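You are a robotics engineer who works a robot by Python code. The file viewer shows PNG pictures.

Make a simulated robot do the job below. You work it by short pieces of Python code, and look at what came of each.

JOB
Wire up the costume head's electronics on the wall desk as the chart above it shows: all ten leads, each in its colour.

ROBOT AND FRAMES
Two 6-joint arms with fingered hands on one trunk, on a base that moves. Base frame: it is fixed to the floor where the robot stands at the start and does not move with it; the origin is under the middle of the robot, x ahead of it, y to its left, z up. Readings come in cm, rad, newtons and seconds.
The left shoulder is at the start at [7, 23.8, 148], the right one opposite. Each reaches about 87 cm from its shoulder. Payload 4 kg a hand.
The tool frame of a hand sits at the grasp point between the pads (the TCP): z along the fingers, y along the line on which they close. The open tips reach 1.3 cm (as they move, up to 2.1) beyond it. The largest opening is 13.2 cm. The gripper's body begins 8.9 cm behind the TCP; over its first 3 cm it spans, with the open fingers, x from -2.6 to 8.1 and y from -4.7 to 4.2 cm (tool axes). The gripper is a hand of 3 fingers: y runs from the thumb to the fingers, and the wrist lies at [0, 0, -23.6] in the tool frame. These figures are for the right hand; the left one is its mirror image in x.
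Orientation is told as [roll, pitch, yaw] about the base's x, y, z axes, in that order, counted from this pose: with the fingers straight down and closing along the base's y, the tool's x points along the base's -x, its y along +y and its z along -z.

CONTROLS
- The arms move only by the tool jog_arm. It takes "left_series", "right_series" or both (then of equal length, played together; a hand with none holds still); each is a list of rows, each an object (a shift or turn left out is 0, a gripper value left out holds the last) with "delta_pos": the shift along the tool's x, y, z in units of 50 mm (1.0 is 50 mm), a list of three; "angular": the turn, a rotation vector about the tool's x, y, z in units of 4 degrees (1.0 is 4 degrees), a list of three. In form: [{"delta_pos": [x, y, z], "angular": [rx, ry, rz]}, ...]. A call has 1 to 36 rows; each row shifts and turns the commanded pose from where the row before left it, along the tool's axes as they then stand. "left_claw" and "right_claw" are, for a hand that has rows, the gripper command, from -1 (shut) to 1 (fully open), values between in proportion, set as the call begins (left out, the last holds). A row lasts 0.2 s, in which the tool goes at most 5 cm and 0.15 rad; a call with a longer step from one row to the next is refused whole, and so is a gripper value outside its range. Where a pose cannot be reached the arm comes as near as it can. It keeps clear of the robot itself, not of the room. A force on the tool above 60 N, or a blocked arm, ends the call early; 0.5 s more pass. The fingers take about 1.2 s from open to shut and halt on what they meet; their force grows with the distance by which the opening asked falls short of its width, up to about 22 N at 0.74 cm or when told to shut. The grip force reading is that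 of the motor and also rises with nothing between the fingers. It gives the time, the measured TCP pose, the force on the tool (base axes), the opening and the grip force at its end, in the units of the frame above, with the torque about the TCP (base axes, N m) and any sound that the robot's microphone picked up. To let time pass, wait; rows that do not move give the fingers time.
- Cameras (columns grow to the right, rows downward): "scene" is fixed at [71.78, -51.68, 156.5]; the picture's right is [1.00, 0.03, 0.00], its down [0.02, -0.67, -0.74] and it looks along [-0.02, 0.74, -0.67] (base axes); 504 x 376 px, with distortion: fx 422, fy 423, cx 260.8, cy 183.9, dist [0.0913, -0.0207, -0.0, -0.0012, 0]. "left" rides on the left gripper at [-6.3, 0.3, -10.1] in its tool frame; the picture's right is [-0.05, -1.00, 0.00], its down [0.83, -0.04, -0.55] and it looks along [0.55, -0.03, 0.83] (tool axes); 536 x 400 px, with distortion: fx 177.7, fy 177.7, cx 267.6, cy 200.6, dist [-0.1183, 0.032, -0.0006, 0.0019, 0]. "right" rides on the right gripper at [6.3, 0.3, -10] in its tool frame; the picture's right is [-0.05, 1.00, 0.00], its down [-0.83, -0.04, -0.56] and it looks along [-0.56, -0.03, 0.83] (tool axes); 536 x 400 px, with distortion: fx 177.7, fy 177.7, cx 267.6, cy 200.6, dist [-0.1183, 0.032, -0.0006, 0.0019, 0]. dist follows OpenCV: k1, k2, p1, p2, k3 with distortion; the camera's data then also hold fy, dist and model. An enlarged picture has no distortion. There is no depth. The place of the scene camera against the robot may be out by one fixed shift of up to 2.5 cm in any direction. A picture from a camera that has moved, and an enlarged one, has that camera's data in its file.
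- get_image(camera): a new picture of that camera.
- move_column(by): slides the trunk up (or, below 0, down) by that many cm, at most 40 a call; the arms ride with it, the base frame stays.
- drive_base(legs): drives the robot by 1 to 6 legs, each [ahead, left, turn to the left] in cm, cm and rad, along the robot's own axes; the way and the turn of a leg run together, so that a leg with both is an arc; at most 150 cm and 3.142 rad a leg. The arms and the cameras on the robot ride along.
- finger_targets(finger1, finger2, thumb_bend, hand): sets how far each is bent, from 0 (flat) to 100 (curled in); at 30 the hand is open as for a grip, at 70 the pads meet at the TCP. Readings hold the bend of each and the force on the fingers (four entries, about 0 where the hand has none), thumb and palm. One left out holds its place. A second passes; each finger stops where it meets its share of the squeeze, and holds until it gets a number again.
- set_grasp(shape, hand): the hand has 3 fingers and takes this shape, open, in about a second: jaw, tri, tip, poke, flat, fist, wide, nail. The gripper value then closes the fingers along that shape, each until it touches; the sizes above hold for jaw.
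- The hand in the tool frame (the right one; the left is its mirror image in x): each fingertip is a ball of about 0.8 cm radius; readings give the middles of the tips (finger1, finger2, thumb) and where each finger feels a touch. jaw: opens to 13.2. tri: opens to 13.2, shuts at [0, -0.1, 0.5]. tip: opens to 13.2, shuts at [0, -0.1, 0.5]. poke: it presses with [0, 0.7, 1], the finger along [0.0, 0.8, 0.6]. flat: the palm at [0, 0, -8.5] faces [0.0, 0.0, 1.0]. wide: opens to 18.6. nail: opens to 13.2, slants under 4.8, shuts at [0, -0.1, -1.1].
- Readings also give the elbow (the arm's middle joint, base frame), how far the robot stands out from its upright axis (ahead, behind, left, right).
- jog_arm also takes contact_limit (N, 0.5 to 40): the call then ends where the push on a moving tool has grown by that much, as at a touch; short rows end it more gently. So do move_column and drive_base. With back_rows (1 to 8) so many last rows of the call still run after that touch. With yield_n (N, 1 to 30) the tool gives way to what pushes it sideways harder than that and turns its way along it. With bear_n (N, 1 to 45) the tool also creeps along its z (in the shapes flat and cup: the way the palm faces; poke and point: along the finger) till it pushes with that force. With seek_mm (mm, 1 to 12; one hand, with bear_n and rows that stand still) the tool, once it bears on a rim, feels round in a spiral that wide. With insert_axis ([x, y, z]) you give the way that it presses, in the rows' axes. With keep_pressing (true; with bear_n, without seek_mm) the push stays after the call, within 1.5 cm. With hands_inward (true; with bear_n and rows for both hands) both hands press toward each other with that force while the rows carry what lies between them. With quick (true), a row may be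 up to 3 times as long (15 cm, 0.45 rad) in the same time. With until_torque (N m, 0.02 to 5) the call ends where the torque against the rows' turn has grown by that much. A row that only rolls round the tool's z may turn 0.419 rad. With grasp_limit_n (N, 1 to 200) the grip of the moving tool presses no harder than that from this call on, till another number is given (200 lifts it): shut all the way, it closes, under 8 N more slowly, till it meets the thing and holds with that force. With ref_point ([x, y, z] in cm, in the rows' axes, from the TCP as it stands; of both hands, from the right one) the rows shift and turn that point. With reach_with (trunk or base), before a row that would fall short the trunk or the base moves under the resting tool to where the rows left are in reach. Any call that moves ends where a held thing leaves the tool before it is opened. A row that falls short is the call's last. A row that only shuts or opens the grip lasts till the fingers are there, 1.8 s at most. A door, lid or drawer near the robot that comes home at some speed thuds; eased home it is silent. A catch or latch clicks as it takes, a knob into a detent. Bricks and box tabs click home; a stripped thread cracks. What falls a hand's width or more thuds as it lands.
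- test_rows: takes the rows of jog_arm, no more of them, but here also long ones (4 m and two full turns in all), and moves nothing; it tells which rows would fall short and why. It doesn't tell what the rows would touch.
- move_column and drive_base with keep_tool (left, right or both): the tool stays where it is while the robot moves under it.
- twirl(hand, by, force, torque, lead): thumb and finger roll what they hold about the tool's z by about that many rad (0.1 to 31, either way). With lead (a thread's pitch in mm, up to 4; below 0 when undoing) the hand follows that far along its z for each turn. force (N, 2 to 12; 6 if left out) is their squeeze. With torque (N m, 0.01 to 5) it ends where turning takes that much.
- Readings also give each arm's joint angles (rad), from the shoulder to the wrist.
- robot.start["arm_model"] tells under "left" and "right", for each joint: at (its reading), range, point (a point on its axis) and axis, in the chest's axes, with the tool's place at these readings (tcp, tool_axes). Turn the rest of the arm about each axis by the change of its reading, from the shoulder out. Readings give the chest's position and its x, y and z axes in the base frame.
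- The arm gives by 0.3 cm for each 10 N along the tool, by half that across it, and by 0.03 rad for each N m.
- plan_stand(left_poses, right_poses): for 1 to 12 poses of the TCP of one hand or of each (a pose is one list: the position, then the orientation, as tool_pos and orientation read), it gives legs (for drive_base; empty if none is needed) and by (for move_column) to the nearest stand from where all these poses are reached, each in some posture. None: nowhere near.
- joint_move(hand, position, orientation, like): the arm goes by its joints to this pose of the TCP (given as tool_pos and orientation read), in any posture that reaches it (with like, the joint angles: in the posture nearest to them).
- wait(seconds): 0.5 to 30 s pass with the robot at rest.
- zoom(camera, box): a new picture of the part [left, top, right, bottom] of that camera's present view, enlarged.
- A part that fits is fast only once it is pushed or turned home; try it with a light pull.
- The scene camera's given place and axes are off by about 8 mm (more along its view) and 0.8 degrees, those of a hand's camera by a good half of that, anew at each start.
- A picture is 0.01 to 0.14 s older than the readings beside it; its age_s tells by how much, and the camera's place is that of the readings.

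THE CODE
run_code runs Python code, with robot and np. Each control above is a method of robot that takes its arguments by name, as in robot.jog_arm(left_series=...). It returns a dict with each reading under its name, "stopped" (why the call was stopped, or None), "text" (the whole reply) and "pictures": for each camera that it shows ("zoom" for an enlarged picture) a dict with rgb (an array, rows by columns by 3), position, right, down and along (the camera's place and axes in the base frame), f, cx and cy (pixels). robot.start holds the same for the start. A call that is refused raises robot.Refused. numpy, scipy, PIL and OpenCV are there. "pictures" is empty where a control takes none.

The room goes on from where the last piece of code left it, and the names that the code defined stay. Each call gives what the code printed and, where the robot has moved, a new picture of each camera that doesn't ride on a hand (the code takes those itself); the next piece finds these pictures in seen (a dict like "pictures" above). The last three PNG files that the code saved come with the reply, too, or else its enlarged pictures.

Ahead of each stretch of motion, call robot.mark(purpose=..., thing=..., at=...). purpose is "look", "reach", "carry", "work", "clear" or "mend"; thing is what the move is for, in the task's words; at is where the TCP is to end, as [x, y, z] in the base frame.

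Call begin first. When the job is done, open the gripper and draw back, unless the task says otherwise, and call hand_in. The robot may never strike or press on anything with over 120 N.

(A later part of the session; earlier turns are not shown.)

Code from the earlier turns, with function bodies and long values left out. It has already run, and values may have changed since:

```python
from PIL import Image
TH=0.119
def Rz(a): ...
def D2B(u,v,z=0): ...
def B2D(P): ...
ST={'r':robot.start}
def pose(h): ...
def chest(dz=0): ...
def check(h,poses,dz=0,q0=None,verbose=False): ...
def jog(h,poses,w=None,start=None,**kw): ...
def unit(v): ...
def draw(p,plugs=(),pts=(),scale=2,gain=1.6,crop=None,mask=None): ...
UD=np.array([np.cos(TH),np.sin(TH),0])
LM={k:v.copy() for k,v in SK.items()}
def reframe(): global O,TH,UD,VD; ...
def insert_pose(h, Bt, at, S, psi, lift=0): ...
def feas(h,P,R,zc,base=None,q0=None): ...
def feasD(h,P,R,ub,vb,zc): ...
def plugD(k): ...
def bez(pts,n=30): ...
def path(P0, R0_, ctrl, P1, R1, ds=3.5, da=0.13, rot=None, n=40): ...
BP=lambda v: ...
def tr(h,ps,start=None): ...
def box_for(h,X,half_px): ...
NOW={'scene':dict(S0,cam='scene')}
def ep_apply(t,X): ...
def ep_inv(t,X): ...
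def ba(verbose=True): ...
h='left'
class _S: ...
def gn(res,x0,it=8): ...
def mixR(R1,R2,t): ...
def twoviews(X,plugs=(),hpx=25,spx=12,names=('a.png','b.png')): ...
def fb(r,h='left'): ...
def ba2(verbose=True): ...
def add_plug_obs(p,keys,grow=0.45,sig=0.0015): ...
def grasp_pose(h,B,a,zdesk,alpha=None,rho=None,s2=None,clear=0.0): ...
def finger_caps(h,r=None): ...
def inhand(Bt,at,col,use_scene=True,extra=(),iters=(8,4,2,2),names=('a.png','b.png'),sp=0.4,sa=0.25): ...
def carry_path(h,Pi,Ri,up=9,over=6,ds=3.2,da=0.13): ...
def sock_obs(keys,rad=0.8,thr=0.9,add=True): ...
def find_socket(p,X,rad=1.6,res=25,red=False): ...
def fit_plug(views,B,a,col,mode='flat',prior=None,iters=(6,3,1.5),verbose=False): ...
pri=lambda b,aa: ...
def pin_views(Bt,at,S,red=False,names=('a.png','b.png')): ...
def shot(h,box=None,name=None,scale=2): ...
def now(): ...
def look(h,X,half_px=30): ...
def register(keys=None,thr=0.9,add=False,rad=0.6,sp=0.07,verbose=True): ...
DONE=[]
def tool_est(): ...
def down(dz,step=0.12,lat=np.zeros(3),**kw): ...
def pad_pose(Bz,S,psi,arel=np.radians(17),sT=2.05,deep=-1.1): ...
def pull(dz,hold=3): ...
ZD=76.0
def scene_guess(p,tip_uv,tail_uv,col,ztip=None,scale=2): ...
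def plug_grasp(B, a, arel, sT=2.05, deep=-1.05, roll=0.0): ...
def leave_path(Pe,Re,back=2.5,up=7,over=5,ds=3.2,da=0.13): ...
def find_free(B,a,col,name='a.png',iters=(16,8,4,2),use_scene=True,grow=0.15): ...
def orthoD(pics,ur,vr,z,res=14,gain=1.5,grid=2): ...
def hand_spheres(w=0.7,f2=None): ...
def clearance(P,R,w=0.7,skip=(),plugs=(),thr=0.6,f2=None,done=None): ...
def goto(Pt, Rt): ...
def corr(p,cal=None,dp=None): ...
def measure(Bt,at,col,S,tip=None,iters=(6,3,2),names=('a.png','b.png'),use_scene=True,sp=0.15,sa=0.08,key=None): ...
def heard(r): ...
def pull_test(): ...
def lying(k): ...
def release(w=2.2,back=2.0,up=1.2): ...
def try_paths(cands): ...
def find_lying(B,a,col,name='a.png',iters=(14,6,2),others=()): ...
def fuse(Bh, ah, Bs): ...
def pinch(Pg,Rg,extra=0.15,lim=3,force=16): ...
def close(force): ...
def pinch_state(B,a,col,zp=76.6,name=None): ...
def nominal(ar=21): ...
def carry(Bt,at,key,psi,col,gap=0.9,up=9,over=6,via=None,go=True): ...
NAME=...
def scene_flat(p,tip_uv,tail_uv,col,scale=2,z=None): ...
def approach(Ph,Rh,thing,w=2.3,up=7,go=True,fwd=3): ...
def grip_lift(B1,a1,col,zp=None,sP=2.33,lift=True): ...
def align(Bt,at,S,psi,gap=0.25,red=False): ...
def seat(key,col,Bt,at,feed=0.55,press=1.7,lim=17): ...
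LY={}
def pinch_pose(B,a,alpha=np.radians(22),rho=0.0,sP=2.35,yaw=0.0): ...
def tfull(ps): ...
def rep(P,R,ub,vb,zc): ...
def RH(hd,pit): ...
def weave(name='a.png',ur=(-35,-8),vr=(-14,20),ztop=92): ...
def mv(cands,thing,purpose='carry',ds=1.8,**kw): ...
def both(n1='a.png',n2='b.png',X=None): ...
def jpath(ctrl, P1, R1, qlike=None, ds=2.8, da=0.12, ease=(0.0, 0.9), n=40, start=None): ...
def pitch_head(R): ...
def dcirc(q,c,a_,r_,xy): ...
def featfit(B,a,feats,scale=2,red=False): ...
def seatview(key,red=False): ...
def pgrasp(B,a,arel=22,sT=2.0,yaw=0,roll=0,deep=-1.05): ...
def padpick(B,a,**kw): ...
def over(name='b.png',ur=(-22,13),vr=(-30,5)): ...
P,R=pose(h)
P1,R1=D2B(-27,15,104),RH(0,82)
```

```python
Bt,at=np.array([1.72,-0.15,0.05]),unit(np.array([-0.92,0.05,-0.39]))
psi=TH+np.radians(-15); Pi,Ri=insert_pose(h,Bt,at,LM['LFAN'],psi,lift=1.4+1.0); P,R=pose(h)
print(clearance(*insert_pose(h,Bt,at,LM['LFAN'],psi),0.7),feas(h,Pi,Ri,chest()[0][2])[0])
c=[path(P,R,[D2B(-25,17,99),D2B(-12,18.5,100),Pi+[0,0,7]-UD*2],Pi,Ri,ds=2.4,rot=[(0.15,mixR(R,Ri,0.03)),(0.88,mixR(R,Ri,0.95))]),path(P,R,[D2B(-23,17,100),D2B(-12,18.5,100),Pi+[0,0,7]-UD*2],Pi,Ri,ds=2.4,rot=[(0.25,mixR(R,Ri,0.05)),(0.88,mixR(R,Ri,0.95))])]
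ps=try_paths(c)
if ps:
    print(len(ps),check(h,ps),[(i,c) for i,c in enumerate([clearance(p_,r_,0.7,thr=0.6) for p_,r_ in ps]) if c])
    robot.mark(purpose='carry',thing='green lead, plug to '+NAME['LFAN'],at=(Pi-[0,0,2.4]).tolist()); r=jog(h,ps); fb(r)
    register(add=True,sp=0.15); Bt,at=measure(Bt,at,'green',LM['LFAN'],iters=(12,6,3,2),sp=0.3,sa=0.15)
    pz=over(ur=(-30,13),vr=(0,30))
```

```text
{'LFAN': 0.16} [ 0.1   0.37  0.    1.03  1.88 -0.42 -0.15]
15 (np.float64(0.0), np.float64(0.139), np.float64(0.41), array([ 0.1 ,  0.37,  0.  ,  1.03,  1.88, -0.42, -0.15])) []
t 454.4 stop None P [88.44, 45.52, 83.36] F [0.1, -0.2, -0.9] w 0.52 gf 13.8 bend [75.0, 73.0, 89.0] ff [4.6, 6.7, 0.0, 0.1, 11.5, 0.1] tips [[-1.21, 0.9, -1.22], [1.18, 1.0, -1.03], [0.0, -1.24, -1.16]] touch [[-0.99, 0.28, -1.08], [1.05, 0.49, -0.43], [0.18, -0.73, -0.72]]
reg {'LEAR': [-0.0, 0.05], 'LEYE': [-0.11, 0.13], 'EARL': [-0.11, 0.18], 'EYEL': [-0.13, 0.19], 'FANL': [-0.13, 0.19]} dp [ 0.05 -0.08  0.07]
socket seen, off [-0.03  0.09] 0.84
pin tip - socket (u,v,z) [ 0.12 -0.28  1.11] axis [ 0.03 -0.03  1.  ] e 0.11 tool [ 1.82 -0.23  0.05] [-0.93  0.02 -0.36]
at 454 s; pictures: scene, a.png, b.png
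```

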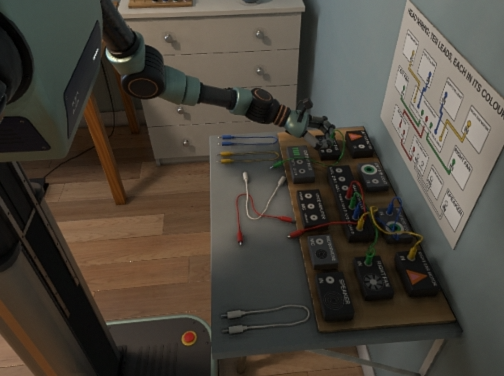

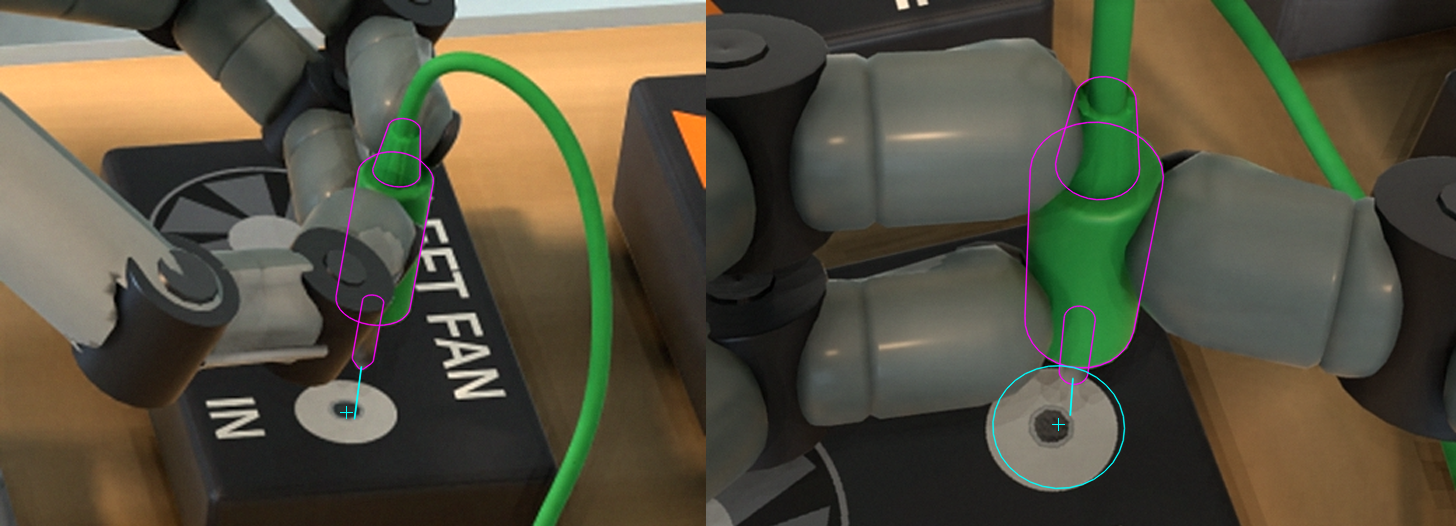

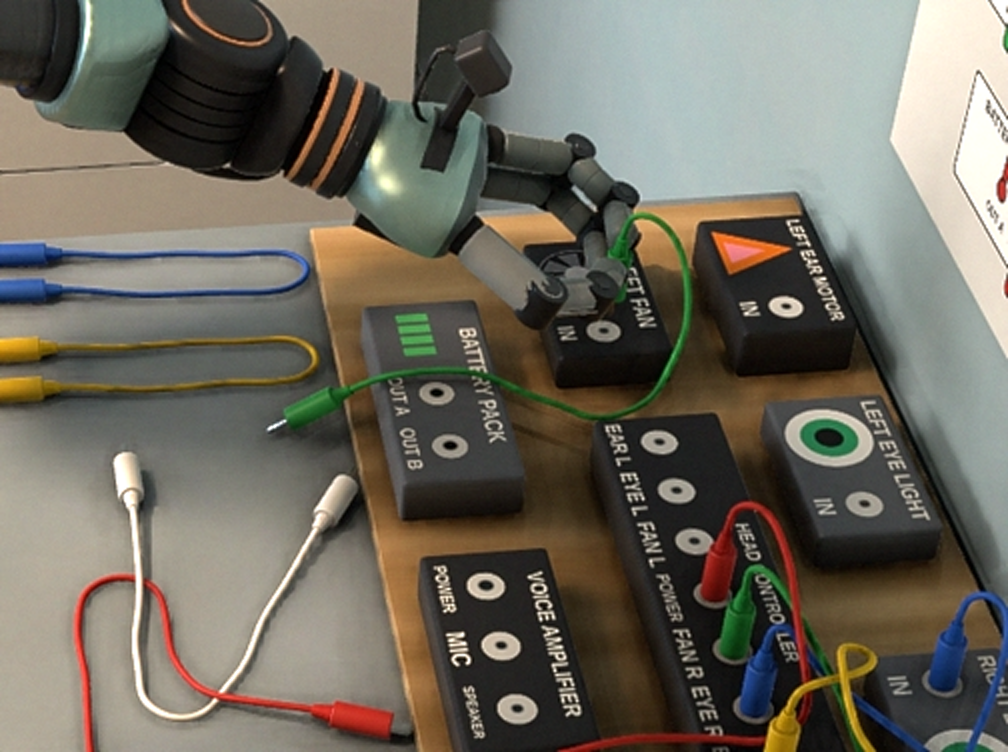

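```python
r=align(Bt,at,(NOW['S']+LM['LFAN'])/2,psi,gap=0.3); fb(r)
register(add=True,sp=0.15); Bt,at=measure(Bt,at,'green',LM['LFAN'],iters=(6,3,2))
```

```text
t 455.4 stop None P [88.09, 45.78, 82.57] F [0.0, -0.4, 0.4] w 0.52 gf 13.6 bend [75.0, 73.0, 89.0] ff [4.6, 6.7, 0.0, 0.0, 11.5, 0.1] tips [[-1.21, 0.9, -1.22], [1.18, 1.0, -1.03], [0.0, -1.24, -1.16]] touch [[-1.0, 0.41, -1.07], [1.07, 0.56, -0.39], [0.19, -0.65, -0.72]]
reg {'LEAR': [-0.09, 0.02], 'LEYE': [-0.17, 0.16], 'EARL': [-0.16, 0.2], 'EYEL': [-0.16, 0.22], 'FANL': [-0.16, 0.25]} dp [ 0.04 -0.05  0.12]
pin tip - socket (u,v,z) [-0.18  0.08  0.35] axis [ 0.   -0.01  1.  ] e 0.11 tool [ 1.81 -0.22  0.04] [-0.94  0.02 -0.35]
at 455 s; pictures: scene, a.png
```

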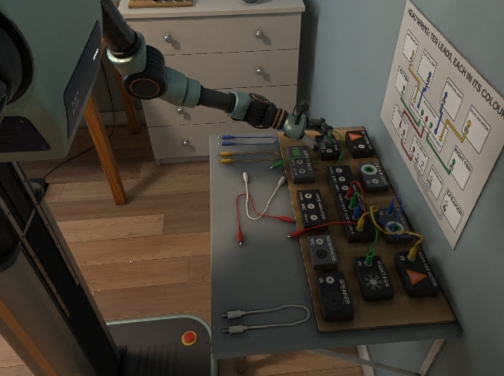

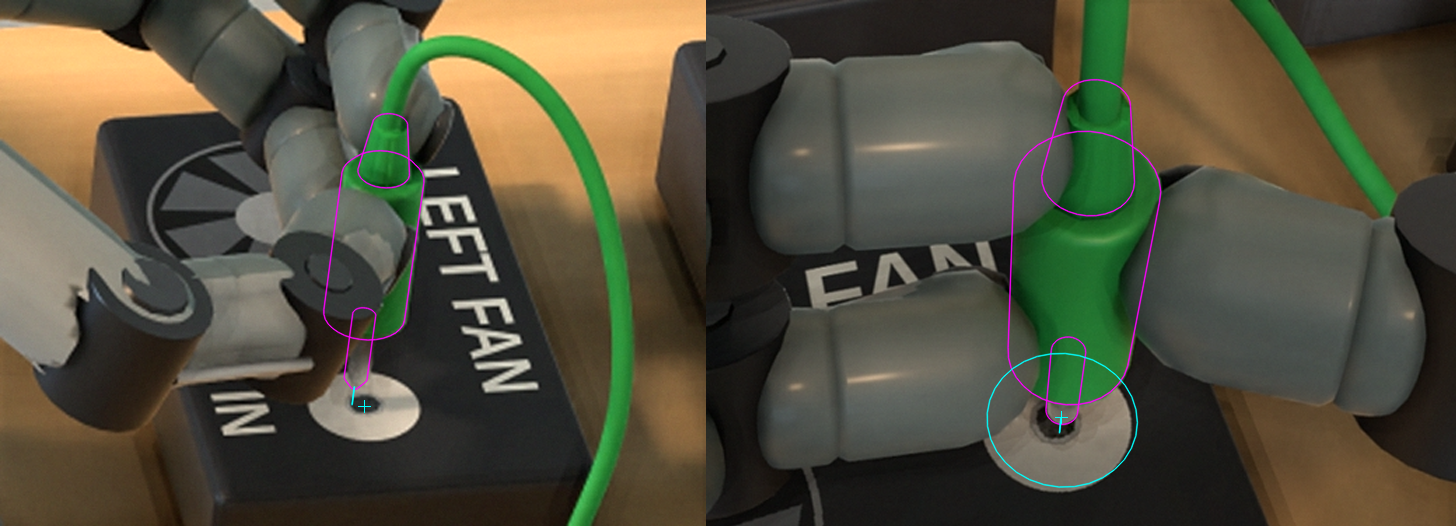

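```python
NOW['d']=np.array([-0.12,0.0,0.35])
ok=seat('LFAN','green',Bt,at); print(ok)
if ok: pull_test(); DONE.append('LFAN'); 
seatview('LFAN')
if ok:
    release(w=2.3)
    s=ba2()
    pz=look('scene',[D2B(-21,13,76),D2B(-21,22,76),D2B(-9,13,80),D2B(-9,22,80)],3); Image.fromarray(draw(corr(pz),gain=2,scale=2)).save('b.png')
```

```text
feed: depth 0.44 [0.6, 0.0, 2.6] False []
t 459.5 stop None P [88.4, 45.91, 80.83] F [-1.1, 0.4, 14.1] w 0.34 gf 22.1 bend [75.0, 73.0, 89.0] ff [11.0, 12.3, 0.1, 0.0, 21.7, 0.0] tips [[-1.24, 0.82, -1.09], [1.18, 1.0, -1.03], [0.0, -1.24, -1.16]] touch [[-0.92, 0.38, -0.97], [1.09, 0.5, -0.39], [0.32, -0.73, -0.66]]
  >> ['heard: snap']
depth 1.39
True
pull F -5.9 moved 0.03 []
release None [-0.4, -0.3, 0.4] [0.0, 0.0, 0.1, 0.1, 0.1, 0.1] []
scene [-1.04  0.17 -0.66] [-8.1  6.2  1. ] sd [0.2  0.19 0.16] [1.1 2.1 1.3]
right [-0.02 -0.14 -0.39] [ 1.8 -3.5  4.3] sd [0.07 0.05 0.08] [1.7 2.9 5. ]
left [0.61 0.39 0.55] [0.4 2.7 3.3] sd [0.05 0.08 0.05] [0.8 1.4 1. ]
{'LEAR': (80.02, 0.07), 'LEYE': (79.24, 0.07), 'LFAN': (79.23, 0.13), 'MIC': (79.18, 0.06), 'REAR': (80.01, 0.07), 'REYE': (79.22, 0.08), 'RFAN': (79.19, 0.07), 'SPK': (79.6, 0.06), 'amp': (79.58, 0.06), 'bat': (79.61, 0.09), 'ctl': (79.81, 0.07), 'plug': (76.63, 0.05)}
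rms 0.50 max 2.8 dp max [0.07 0.13 0.06] EPT {0: array([-0.14, -0.02,  2.76]), 1: array([-0.05,  0.01,  0.56]), 2: array([-0.12, -0.  , -0.78])}
big [(('d', 'rR1'), -2.8), (('d', 'rR2'), -2.8)]
at 464 s; pictures: scene, a.png, b.png
```

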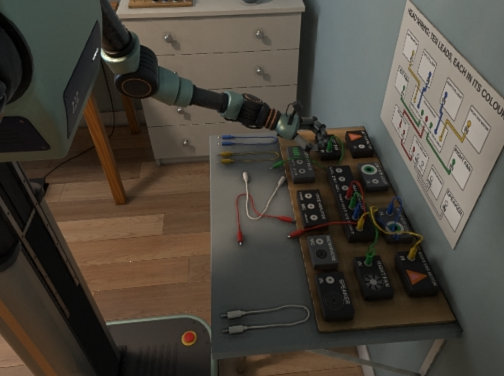

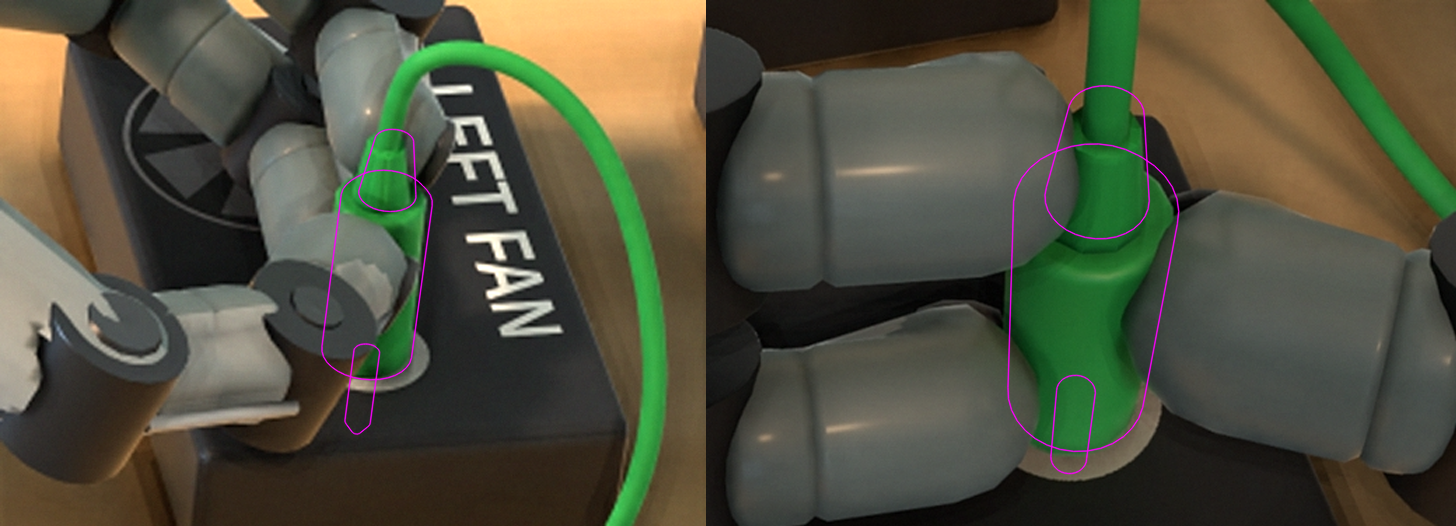

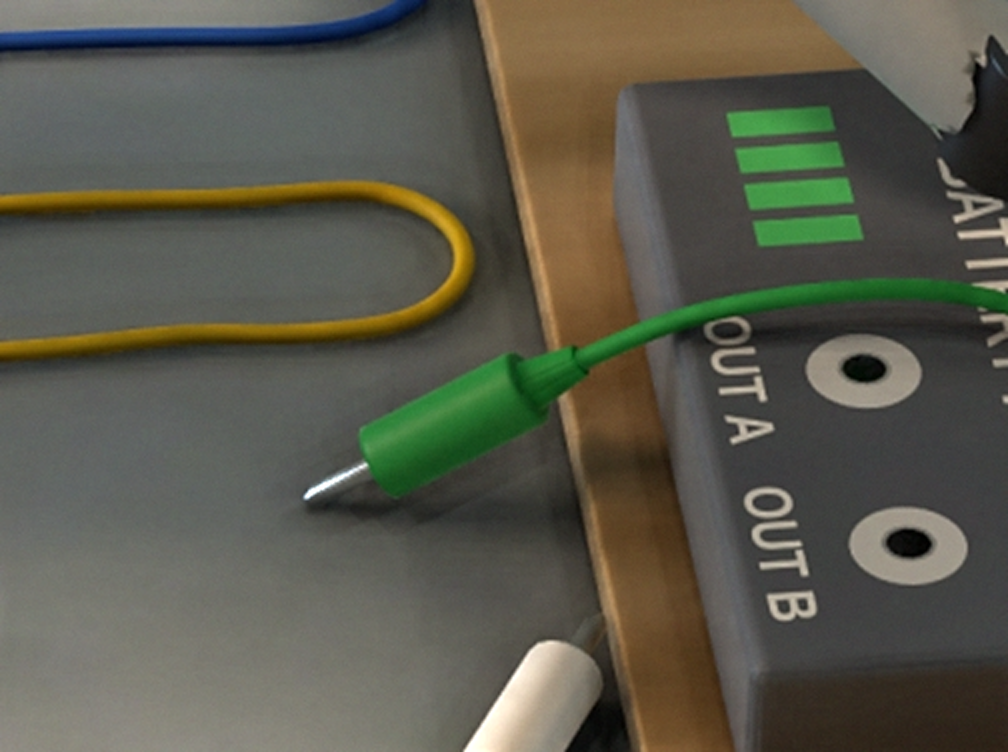

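```python
def hd_tilt(a): d=Rz(-TH)@a; return round(float(np.degrees(np.arctan2(d[1],d[0]))),1),round(float(np.degrees(np.arcsin(d[2]))),1)
sols=scene_guess(pz,(305,498),(580,360),'green',ztip=ZD+0.1)
for B,a in sols: print(B2D(B),hd_tilt(a))
B,a=sols[0]
for yaw in (0,6,12):
    Pg,Rg=pgrasp(B,a,yaw=yaw); print(yaw,pitch_head(Rg),clearance(Pg,Rg,2.3,thr=1),feas(h,Pg,Rg,chest()[0][2])[0])
```

```text
[-17.02  17.3   76.9 ] (-7.7, 34.7)
[-16.9   18.04  76.28] (24.7, 7.4)
0 (77, -8) {'bat': 0.32, 'board': 0.94, 'desk': 0.96} [-0.01  0.29  0.    1.48  0.33 -1.26  1.41]
6 (77, -2) {'bat': 0.75, 'board': 0.97, 'desk': 0.96} [-0.01  0.27  0.    1.48  0.29 -1.26  1.52]
12 (77, 4) {'desk': 0.96} [-0.01  0.26  0.    1.49  0.25 -1.26  1.63]
at 464 s; pictures: none, as the robot has not moved
```

```python
Pg,Rg=pgrasp(B,a,yaw=5)
r=approach(Pg+[0,0,3.0],Rg,'green lead, other plug',up=6,fwd=3)
if r is not None: B,a=find_free(B,a,'green',iters=(12,6,3,2))
```

```text
rows 8 maxstep 0.68 clear []
t 466.2 stop None P [73.5, 41.27, 79.96] F [0.6, -0.2, 0.4] w 2.29 gf 0.0 bend [68.0, 68.0, 53.0] ff [0.0, 0.0, 0.1, 0.1, 0.1, 0.0] tips [[-1.15, 2.02, -1.05], [1.24, 1.84, -0.98], [-0.06, -1.98, -1.22]] touch None
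plug [-16.96  17.31  76.87] heading -6.1 tilt 32.1 tip z 76.12 e 0.26
at 466 s; pictures: scene, a.png
```

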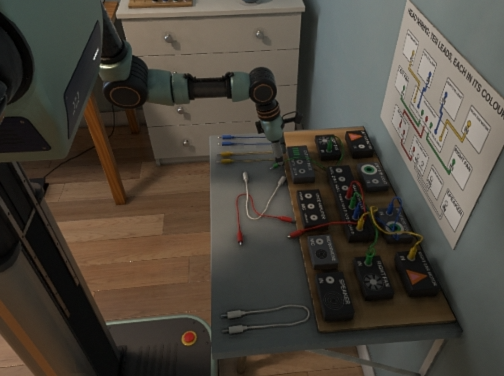

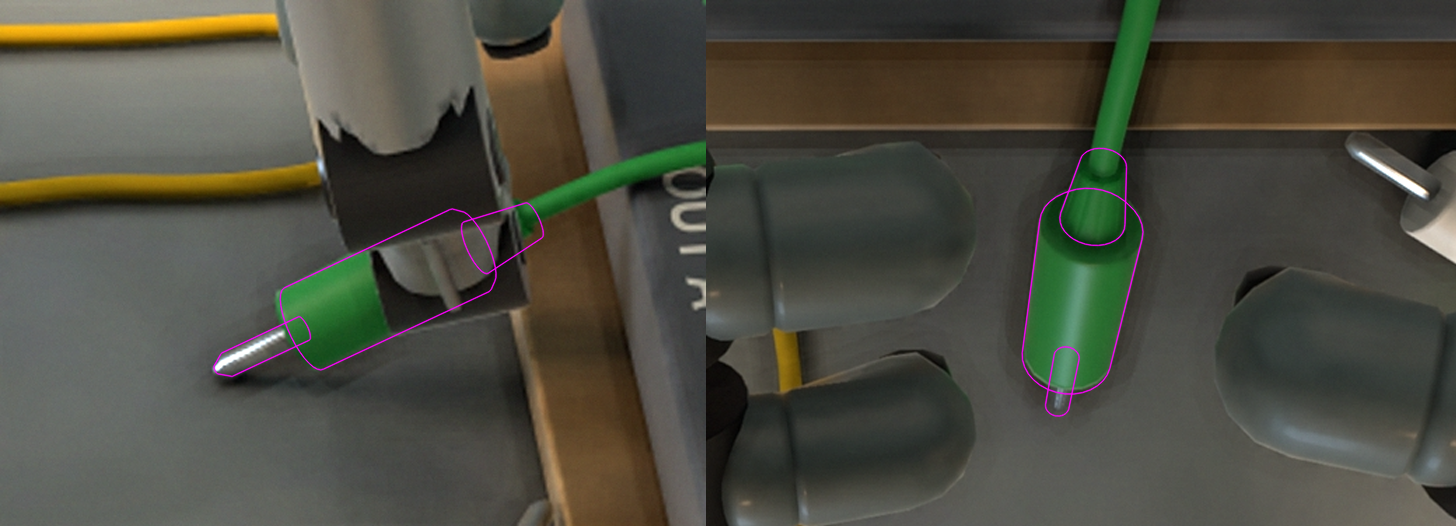

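```python
a=unit(a+[0,0,0.02]); r=padpick(B,a,yaw=3)
if r is not None and r['left_grip_width']>0.3:
    Bt,at=np.array([1.8,-0.12,-0.3]),unit(np.array([-0.91,0.03,-0.41])); psi=TH+np.radians(-23)
    print(clearance(*insert_pose(h,Bt,at,LM['FANL'],psi),2.3))
    r=carry(Bt,at,'FANL',psi,'green',up=14,over=12,gap=1.0)
    if r is not None:
        register(add=True,sp=0.12); Bt,at=measure(Bt,at,'green',LM['FANL'],iters=(12,6,3,2),sp=0.3,sa=0.15)
        pz=over(ur=(-20,13),vr=(-5,30))
```

```text
{'bat': 0.52}
t 467.8 stop None P [73.42, 41.15, 76.87] F [0.9, 0.9, 0.2] w 2.29 gf 0.1 bend [68.0, 68.0, 53.0] ff [0.1, 0.0, 0.0, 0.0, 0.0, 0.1] tips [[-1.15, 2.02, -1.05], [1.24, 1.84, -0.98], [-0.06, -1.98, -1.22]] touch None
pose err [-0.07 -0.04 -0.12]
t 469.5 stop None P [73.38, 41.16, 76.88] F [0.06, -0.05, 0.05] w 0.61 gf 12.1 bend [74.0, 74.0, 90.0] ff [4.4, 4.9, 0.1, 0.1, 9.5, 0.0] tips [[-1.25, 0.95, -1.08], [1.13, 0.86, -1.13], [-0.03, -1.3, -1.31]] touch [[-0.89, 0.44, -1.18], [1.02, 0.35, -0.84], [0.13, -0.65, -1.18]]
t 470.2 stop None P [73.38, 41.14, 76.92] F [0.07, -0.12, 0.01] w 0.43 gf 21.9 bend [74.0, 74.0, 90.0] ff [8.3, 10.2, 0.1, 0.0, 19.2, 0.0] tips [[-1.15, 0.86, -1.05], [1.13, 0.86, -1.13], [-0.01, -1.2, -1.3]] touch [[-0.84, 0.39, -1.15], [0.96, 0.37, -0.53], [0.18, -0.58, -0.98]]
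{'ctl': 0.04, 'pPOW': 0.24}
rows 11 maxstep 0.33 q [ 0.09  0.1   0.    1.18  1.29 -0.43  0.2 ] clear [] pin zmin over board 78.8
t 473.0 stop None P [91.31, 29.29, 83.65] F [0.1, -0.1, -0.6] w 0.35 gf 22.3 bend [75.0, 74.0, 90.0] ff [9.0, 10.6, 0.0, 0.1, 19.5, 0.0] tips [[-1.15, 0.86, -1.05], [1.17, 0.88, -0.96], [-0.01, -1.2, -1.3]] touch [[-0.88, 0.42, -1.14], [1.02, 0.33, -0.59], [0.2, -0.61, -0.99]]
reg {'LEAR': [0.03, 0.08], 'EYEL': [-0.01, 0.0], 'MIC': [-0.02, -0.11]} dp [ 0.02 -0.   -0.06]
socket seen, off [-0.02 -0.  ] 0.88
pin tip - socket (u,v,z) [ 0.08 -0.43  0.88] axis [0.02 0.1  0.99] e 0.20 tool [ 1.69 -0.36 -0.22] [-0.89  0.13 -0.43]
at 473 s; pictures: scene, a.png, b.png
```

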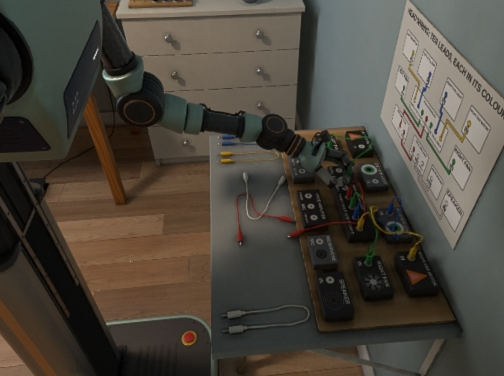

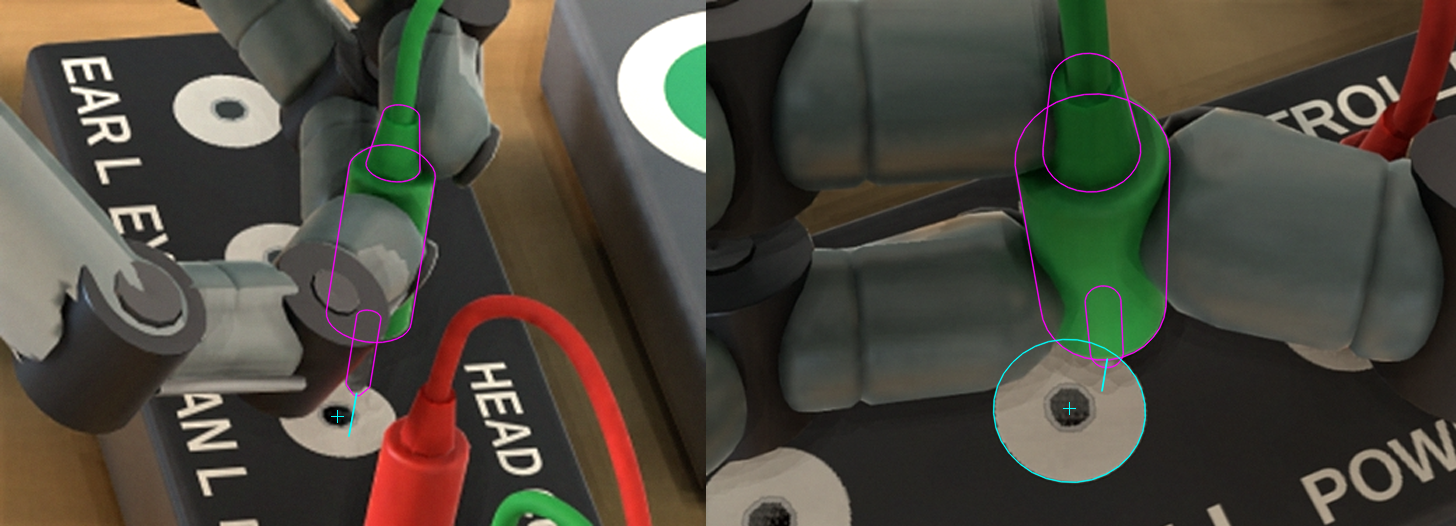

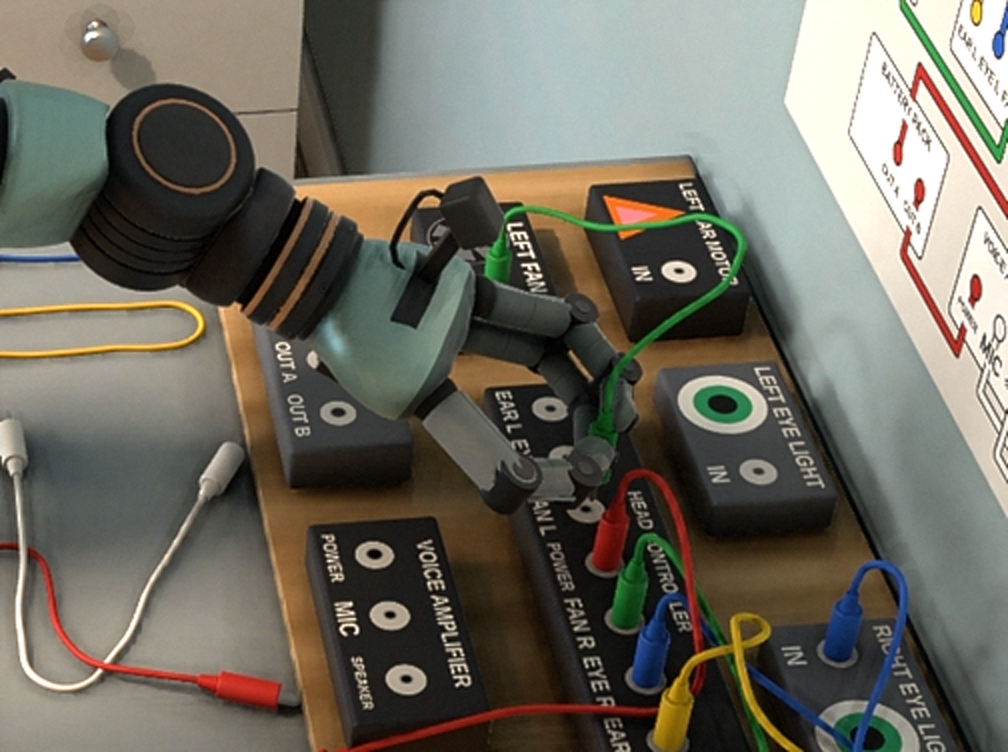

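```python
print(clearance(*insert_pose(h,Bt,at,LM['FANL'],psi),2.3),clearance(*insert_pose(h,Bt,at,LM['FANL'],psi),0.7))
r=align(Bt,at,NOW['S'],psi,gap=0.3); fb(r)
register(sp=0.12); Bt,at=measure(Bt,at,'green',LM['FANL'],iters=(6,3,2))
```

```text
{'ctl': 0.16, 'pPOW': 0.46} {'ctl': 0.06, 'pPOW': 0.52}
t 474.1 stop None P [90.97, 29.3, 83.01] F [0.1, 0.1, -0.9] w 0.35 gf 22.3 bend [75.0, 74.0, 90.0] ff [9.0, 10.6, 0.0, 0.0, 19.4, 0.0] tips [[-1.15, 0.86, -1.05], [1.17, 0.88, -0.96], [-0.01, -1.2, -1.3]] touch [[-0.95, 0.36, -1.15], [1.01, 0.41, -0.59], [0.19, -0.54, -1.03]]
reg {'AMPS': [-0.01, 0.04], 'LEAR': [-0.09, -0.13], 'EYEL': [-0.06, -0.02]} dp [0.03 0.03 0.07]
pin tip - socket (u,v,z) [-0.06  0.06  0.39] axis [-0.   -0.01  1.  ] e 0.22 tool [ 1.69 -0.33 -0.22] [-0.89  0.12 -0.43]
at 474 s; pictures: scene, a.png
```

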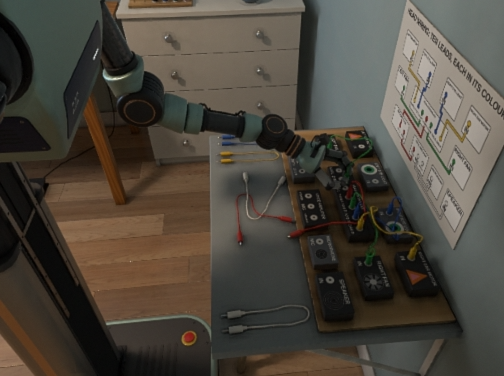

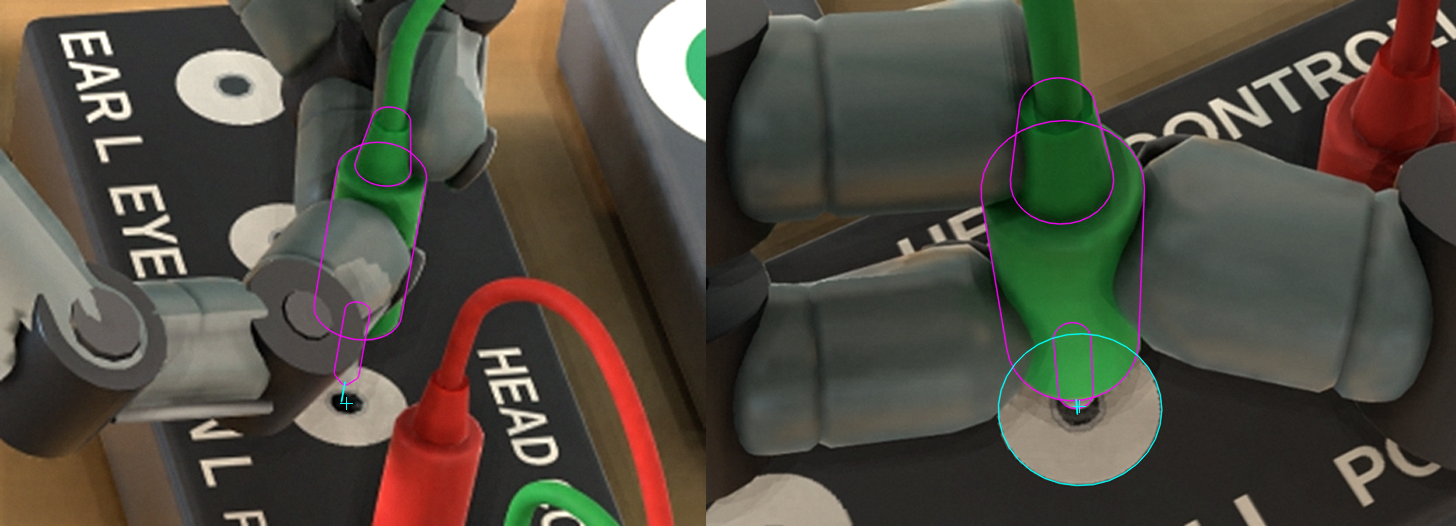

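```python
ok=seat('FANL','green',Bt,at); print(ok)
if ok: pull_test(); DONE.append('FANL'); 
seatview('FANL')
if ok:
    release(w=2.3)
    pz=look('scene',[D2B(-35,18,76),D2B(-35,36,76),D2B(-13,18,76),D2B(-13,36,76)],3); Image.fromarray(draw(corr(pz),gain=2.2,scale=2)).save('b.png')
    over('c.png',ur=(-15,13),vr=(-5,30))
```

```text
feed: depth 0.44 [0.6, 0.3, 2.1] False []
t 478.2 stop None P [91.21, 29.42, 81.16] F [-0.9, 1.6, 14.8] w 0.38 gf 22.6 bend [75.0, 74.0, 90.0] ff [13.5, 13.3, 0.0, 0.1, 22.6, 0.0] tips [[-1.15, 0.86, -1.05], [1.16, 1.02, -1.04], [-0.01, -1.2, -1.3]] touch [[-0.88, 0.55, -1.22], [1.09, 0.4, -0.63], [0.23, -0.58, -0.89]]
  >> ['heard: snap']
depth 1.46
True
pull F -6.4 moved 0.18 []
release None [-0.2, 0.3, 0.1] [0.0, 0.1, 0.1, 0.0, 0.0, 0.0] []
at 484 s; pictures: scene, a.png, b.png, c.png
```

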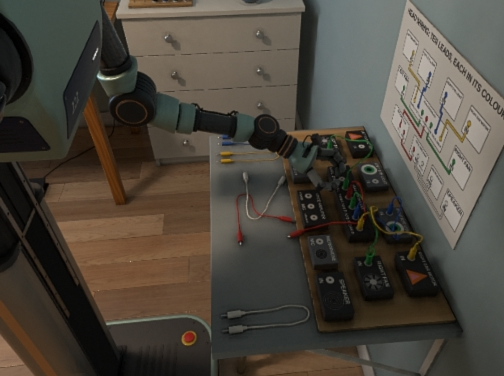

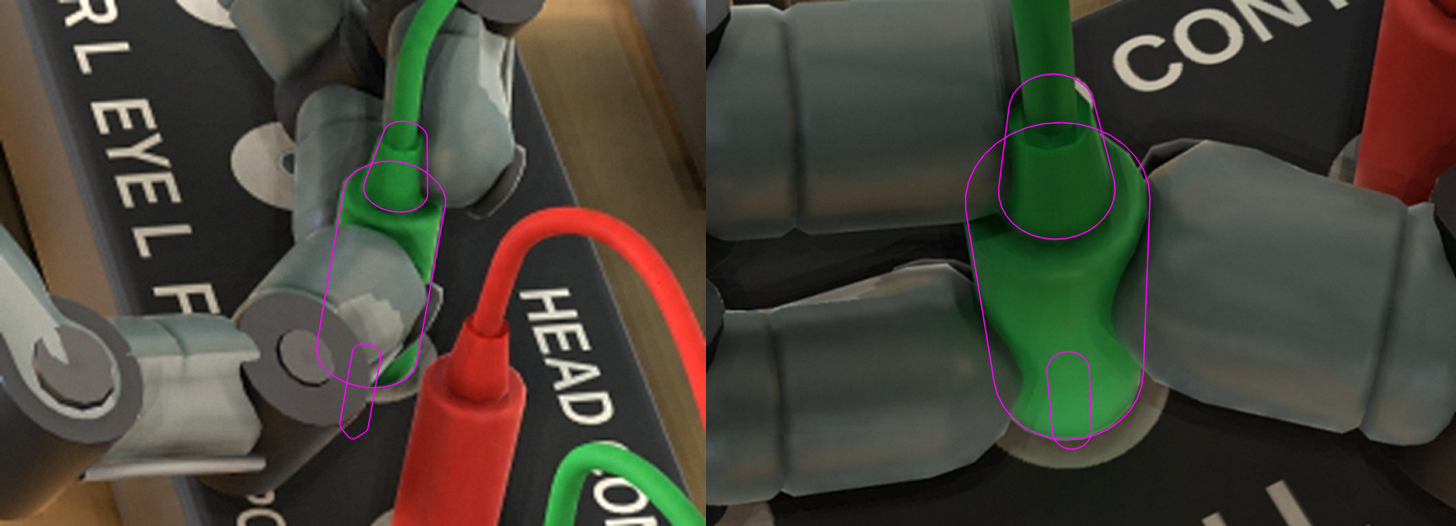

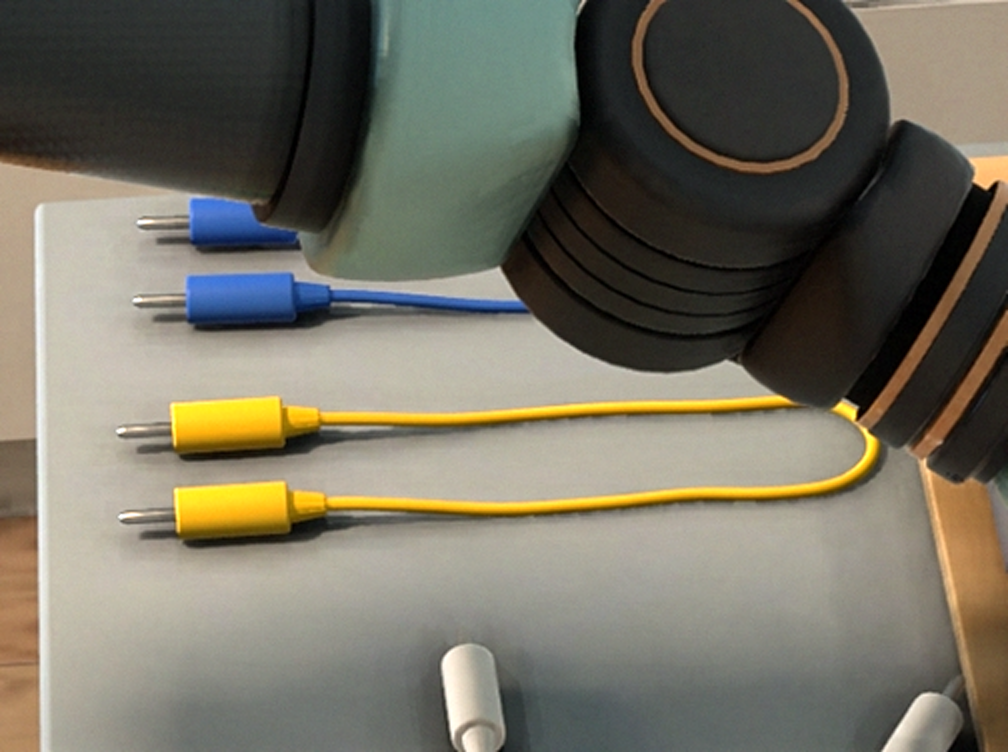

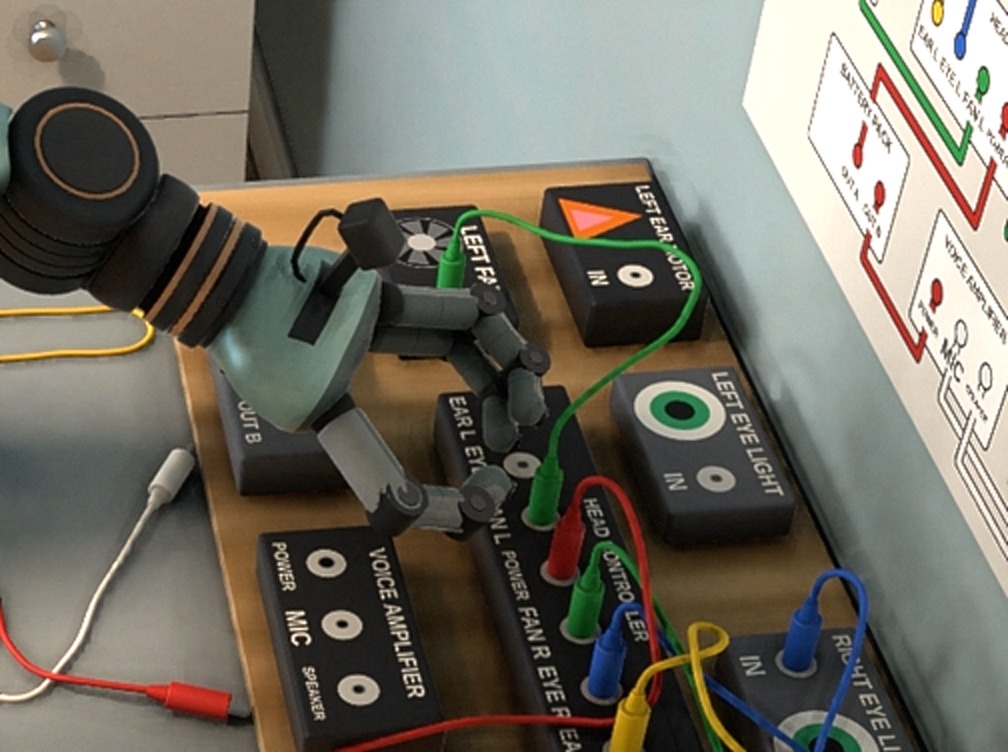

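```python
LY['bL2']=scene_flat(pz,(133,301),(331,295),'blue'); LY['yL1']=scene_flat(pz,(117,432),(320,419),'yellow'); LY['yL2']=scene_flat(pz,(119,517),(327,503),'yellow')
LY['bL1']=lying('bL1'); print(B2D(LY['bL1'][0]),hd_tilt(LY['bL1'][1]))
Bp,ap=np.array([1.72,-0.33,-0.22]),unit(np.array([-0.89,0.12,-0.43])); Bn2,an2=np.array([1.6,0.2,0.7]),unit(np.array([-0.87,-0.1,-0.48]))
for nm,(Bt_,at_) in (('pad',(Bp,ap)),('nail',(Bn2,an2))):
  for ps_ in (-24,-28,-35,-40,-45,-50):
    Pi,Ri=insert_pose(h,Bt_,at_,LM['LEYE'],TH+np.radians(ps_)); print(nm,'LEYE',ps_,clearance(Pi,Ri,2.3,done=DONE+['EYEL']),[(z,round(feas(h,Pi,Ri,z)[1],1),round(feas(h,Pi,Ri,z)[2],2)) for z in (136.5,133,131,129)])
  for ps_ in (-30,-22,20,28):
    Pi,Ri=insert_pose(h,Bt_,at_,LM['LEAR'],TH+np.radians(ps_)); print(nm,'LEAR',ps_,clearance(Pi,Ri,2.3,done=DONE+['EYEL','EARL','LEYE']),[(z,round(feas(h,Pi,Ri,z)[1],1),round(feas(h,Pi,Ri,z)[2],2)) for z in (136.5,133,131,129)])
for k in ('bL1','yL1'):
    Pg,Rg,_,_=pinch_pose(*LY[k],rho=np.radians(-3),alpha=np.radians(22)); print(k,[(z,feas(h,Pg+[0,0,3],Rg,z)[0][5].round(2),round(feas(h,Pg+[0,0,3],Rg,z)[1],1)) for z in (136.5,133,131,129)])
```

```text
scene [-31.58  29.99  76.6 ] heading -4.2 len 5.00 (5.02) e 0.10
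scene [-32.1   24.81  76.6 ] heading -0.2 len 4.98 (5.02) e 0.12
scene [-32.1   21.55  76.6 ] heading -0.7 len 5.00 (5.02) e 0.11
[-31.38  33.18  76.6 ] (-4.0, 0.0)
pad LEYE -24 {'LEYE': 0.19, 'pEYEL': -1.09} [(136.5, np.float64(0.3), np.float64(0.15)), (133, np.float64(0.0), np.float64(0.53)), (131, np.float64(0.0), np.float64(0.53)), (129, np.float64(0.0), np.float64(0.54))]
pad LEYE -28 {'LEYE': 0.19, 'pEYEL': -0.83} [(136.5, np.float64(0.8), np.float64(0.15)), (133, np.float64(0.0), np.float64(0.54)), (131, np.float64(0.0), np.float64(0.55)), (129, np.float64(0.0), np.float64(0.56))]
pad LEYE -35 {'LEYE': 0.19, 'pEYEL': -0.08} [(136.5, np.float64(1.7), np.float64(0.15)), (133, np.float64(0.0), np.float64(0.32)), (131, np.float64(0.0), np.float64(0.58)), (129, np.float64(0.0), np.float64(0.59))]
pad LEYE -40 {'LEYE': 0.19, 'pEYEL': 0.52} [(136.5, np.float64(2.4), np.float64(0.15)), (133, np.float64(0.6), np.float64(0.15)), (131, np.float64(0.0), np.float64(0.4)), (129, np.float64(0.0), np.float64(0.61))]
pad LEYE -45 {'LEYE': 0.19} [(136.5, np.float64(3.2), np.float64(0.15)), (133, np.float64(1.5), np.float64(0.15)), (131, np.float64(0.5), np.float64(0.15)), (129, np.float64(0.0), np.float64(0.41))]
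pad LEYE -50 {'LEYE': 0.19} [(136.5, np.float64(4.0), np.float64(0.15)), (133, np.float64(2.3), np.float64(0.15)), (131, np.float64(1.4), np.float64(0.15)), (129, np.float64(0.5), np.float64(0.15))]
pad LEAR -30 {'LEAR': 0.23} [(136.5, np.float64(3.2), np.float64(0.15)), (133, np.float64(1.4), np.float64(0.15)), (131, np.float64(0.5), np.float64(0.15)), (129, np.float64(0.0), np.float64(0.42))]
pad LEAR -22 {'LEAR': 0.23, 'pLFAN': 0.58} [(136.5, np.float64(2.0), np.float64(0.15)), (133, np.float64(0.1), np.float64(0.15)), (131, np.float64(0.0), np.float64(0.53)), (129, np.float64(0.0), np.float64(0.7))]
pad LEAR 20 {'LEAR': 0.23} [(136.5, np.float64(0.8), np.float64(0.0)), (133, np.float64(0.0), np.float64(0.34)), (131, np.float64(0.0), np.float64(0.52)), (129, np.float64(0.0), np.float64(0.52))]
pad LEAR 28 {'LEAR': 0.23} [(136.5, np.float64(0.0), np.float64(0.28)), (133, np.float64(0.0), np.float64(0.11)), (131, np.float64(0.0), np.float64(0.31)), (129, np.float64(0.0), np.float64(0.45))]
nail LEYE -24 {'LEYE': 0.09, 'pEYEL': 0.07} [(136.5, np.float64(0.0), np.float64(0.48)), (133, np.float64(0.0), np.float64(0.53)), (131, np.float64(0.0), np.float64(0.54)), (129, np.float64(0.0), np.float64(0.54))]
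nail LEYE -28 {'LEYE': 0.09, 'pEYEL': 0.22} [(136.5, np.float64(0.0), np.float64(0.32)), (133, np.float64(0.0), np.float64(0.55)), (131, np.float64(0.0), np.float64(0.56)), (129, np.float64(0.0), np.float64(0.57))]
nail LEYE -35 {'LEYE': 0.09} [(136.5, np.float64(0.8), np.float64(0.15)), (133, np.float64(0.0), np.float64(0.56)), (131, np.float64(0.0), np.float64(0.59)), (129, np.float64(0.0), np.float64(0.6))]
nail LEYE -40 {'LEYE': 0.09} [(136.5, np.float64(1.6), np.float64(0.15)), (133, np.float64(0.0), np.float64(0.34)), (131, np.float64(0.0), np.float64(0.59)), (129, np.float64(0.0), np.float64(0.62))]
nail LEYE -45 {'LEYE': 0.09} [(136.5, np.float64(2.4), np.float64(0.15)), (133, np.float64(0.7), np.float64(0.15)), (131, np.float64(0.0), np.float64(0.36)), (129, np.float64(0.0), np.float64(0.59))]
nail LEYE -50 {'LEYE': 0.09} [(136.5, np.float64(3.2), np.float64(0.15)), (133, np.float64(1.6), np.float64(0.15)), (131, np.float64(0.7), np.float64(0.15)), (129, np.float64(0.0), np.float64(0.33))]
nail LEAR -30 {'LEAR': 0.13} [(136.5, np.float64(2.3), np.float64(0.15)), (133, np.float64(0.6), np.float64(0.15)), (131, np.float64(0.0), np.float64(0.38)), (129, np.float64(0.0), np.float64(0.6))]
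nail LEAR -22 {'LEAR': 0.13} [(136.5, np.float64(1.1), np.float64(0.15)), (133, np.float64(0.0), np.float64(0.5)), (131, np.float64(0.0), np.float64(0.68)), (129, np.float64(0.0), np.float64(0.79))]
nail LEAR 20 {'LEAR': 0.23} [(136.5, np.float64(0.0), np.float64(0.5)), (133, np.float64(0.0), np.float64(0.4)), (131, np.float64(0.0), np.float64(0.52)), (129, np.float64(0.0), np.float64(0.52))]
nail LEAR 28 {'LEAR': 0.23} [(136.5, np.float64(0.0), np.float64(0.46)), (133, np.float64(0.0), np.float64(0.12)), (131, np.float64(0.0), np.float64(0.26)), (129, np.float64(0.0), np.float64(0.36))]
bL1 [(136.5, np.float64(-1.73), np.float64(0.0)), (133, np.float64(-1.8), np.float64(0.0)), (131, np.float64(-1.84), np.float64(0.0)), (129, np.float64(-1.87), np.float64(0.0))]
yL1 [(136.5, np.float64(-1.81), np.float64(0.0)), (133, np.float64(-1.89), np.float64(0.0)), (131, np.float64(-1.93), np.float64(0.0)), (129, np.float64(-1.97), np.float64(0.0))]
at 484 s; pictures: none, as the robot has not moved
```

```python
B,a=LY['bL1']; Bo,ao=LY['bL2']
for rho,al,yaw in ((-3,24,0),(-5,22,0),(-7,20,0),(-3,20,0),(-7,20,5)):
    Pg,Rg,_,_=pinch_pose(B,a,rho=np.radians(rho),alpha=np.radians(al),yaw=np.radians(yaw)); print(rho,al,yaw,clearance(Pg,Rg,2.3,plugs=[('o',(Bo,ao))],thr=1))
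Pg,Rg,_,_=pinch_pose(B,a,rho=np.radians(-4),alpha=np.radians(22))
r=approach(Pg+[0,0,2.8],Rg,'blue lead, left plug',up=8)
if r is not None: (B1,a1),(Bo1,ao1)=find_lying(B,a,'blue',others=[('blue',(Bo,ao))],iters=(10,5,2))
```

```text
-3 24 0 {'desk': 0.09, 'po': -0.02}
-5 22 0 {'desk': 0.07, 'po': 0.09}
-7 20 0 {'desk': 0.06, 'po': 0.19}
-3 20 0 {'desk': 0.16, 'po': -0.03}
-7 20 5 {'desk': 0.06, 'po': 0.19}
rows 14 maxstep 0.47 clear []
t 486.8 stop None P [57.04, 55.45, 79.19] F [0.2, -0.2, -0.3] w 2.43 gf 0.1 bend [68.0, 69.0, 53.0] ff [0.0, 0.0, 0.0, 0.0, 0.1, 0.0] tips [[-1.13, 1.94, -1.08], [1.25, 2.01, -1.15], [-0.01, -2.14, -1.17]] touch None
blue [-31.29  33.23  76.6 ] moved [0.09 0.05] heading -3.1 e 0.19
blue [-31.47  29.94  76.6 ] moved [ 0.11 -0.05] heading -3.0 e 0.16
at 487 s; pictures: scene, a.png
```

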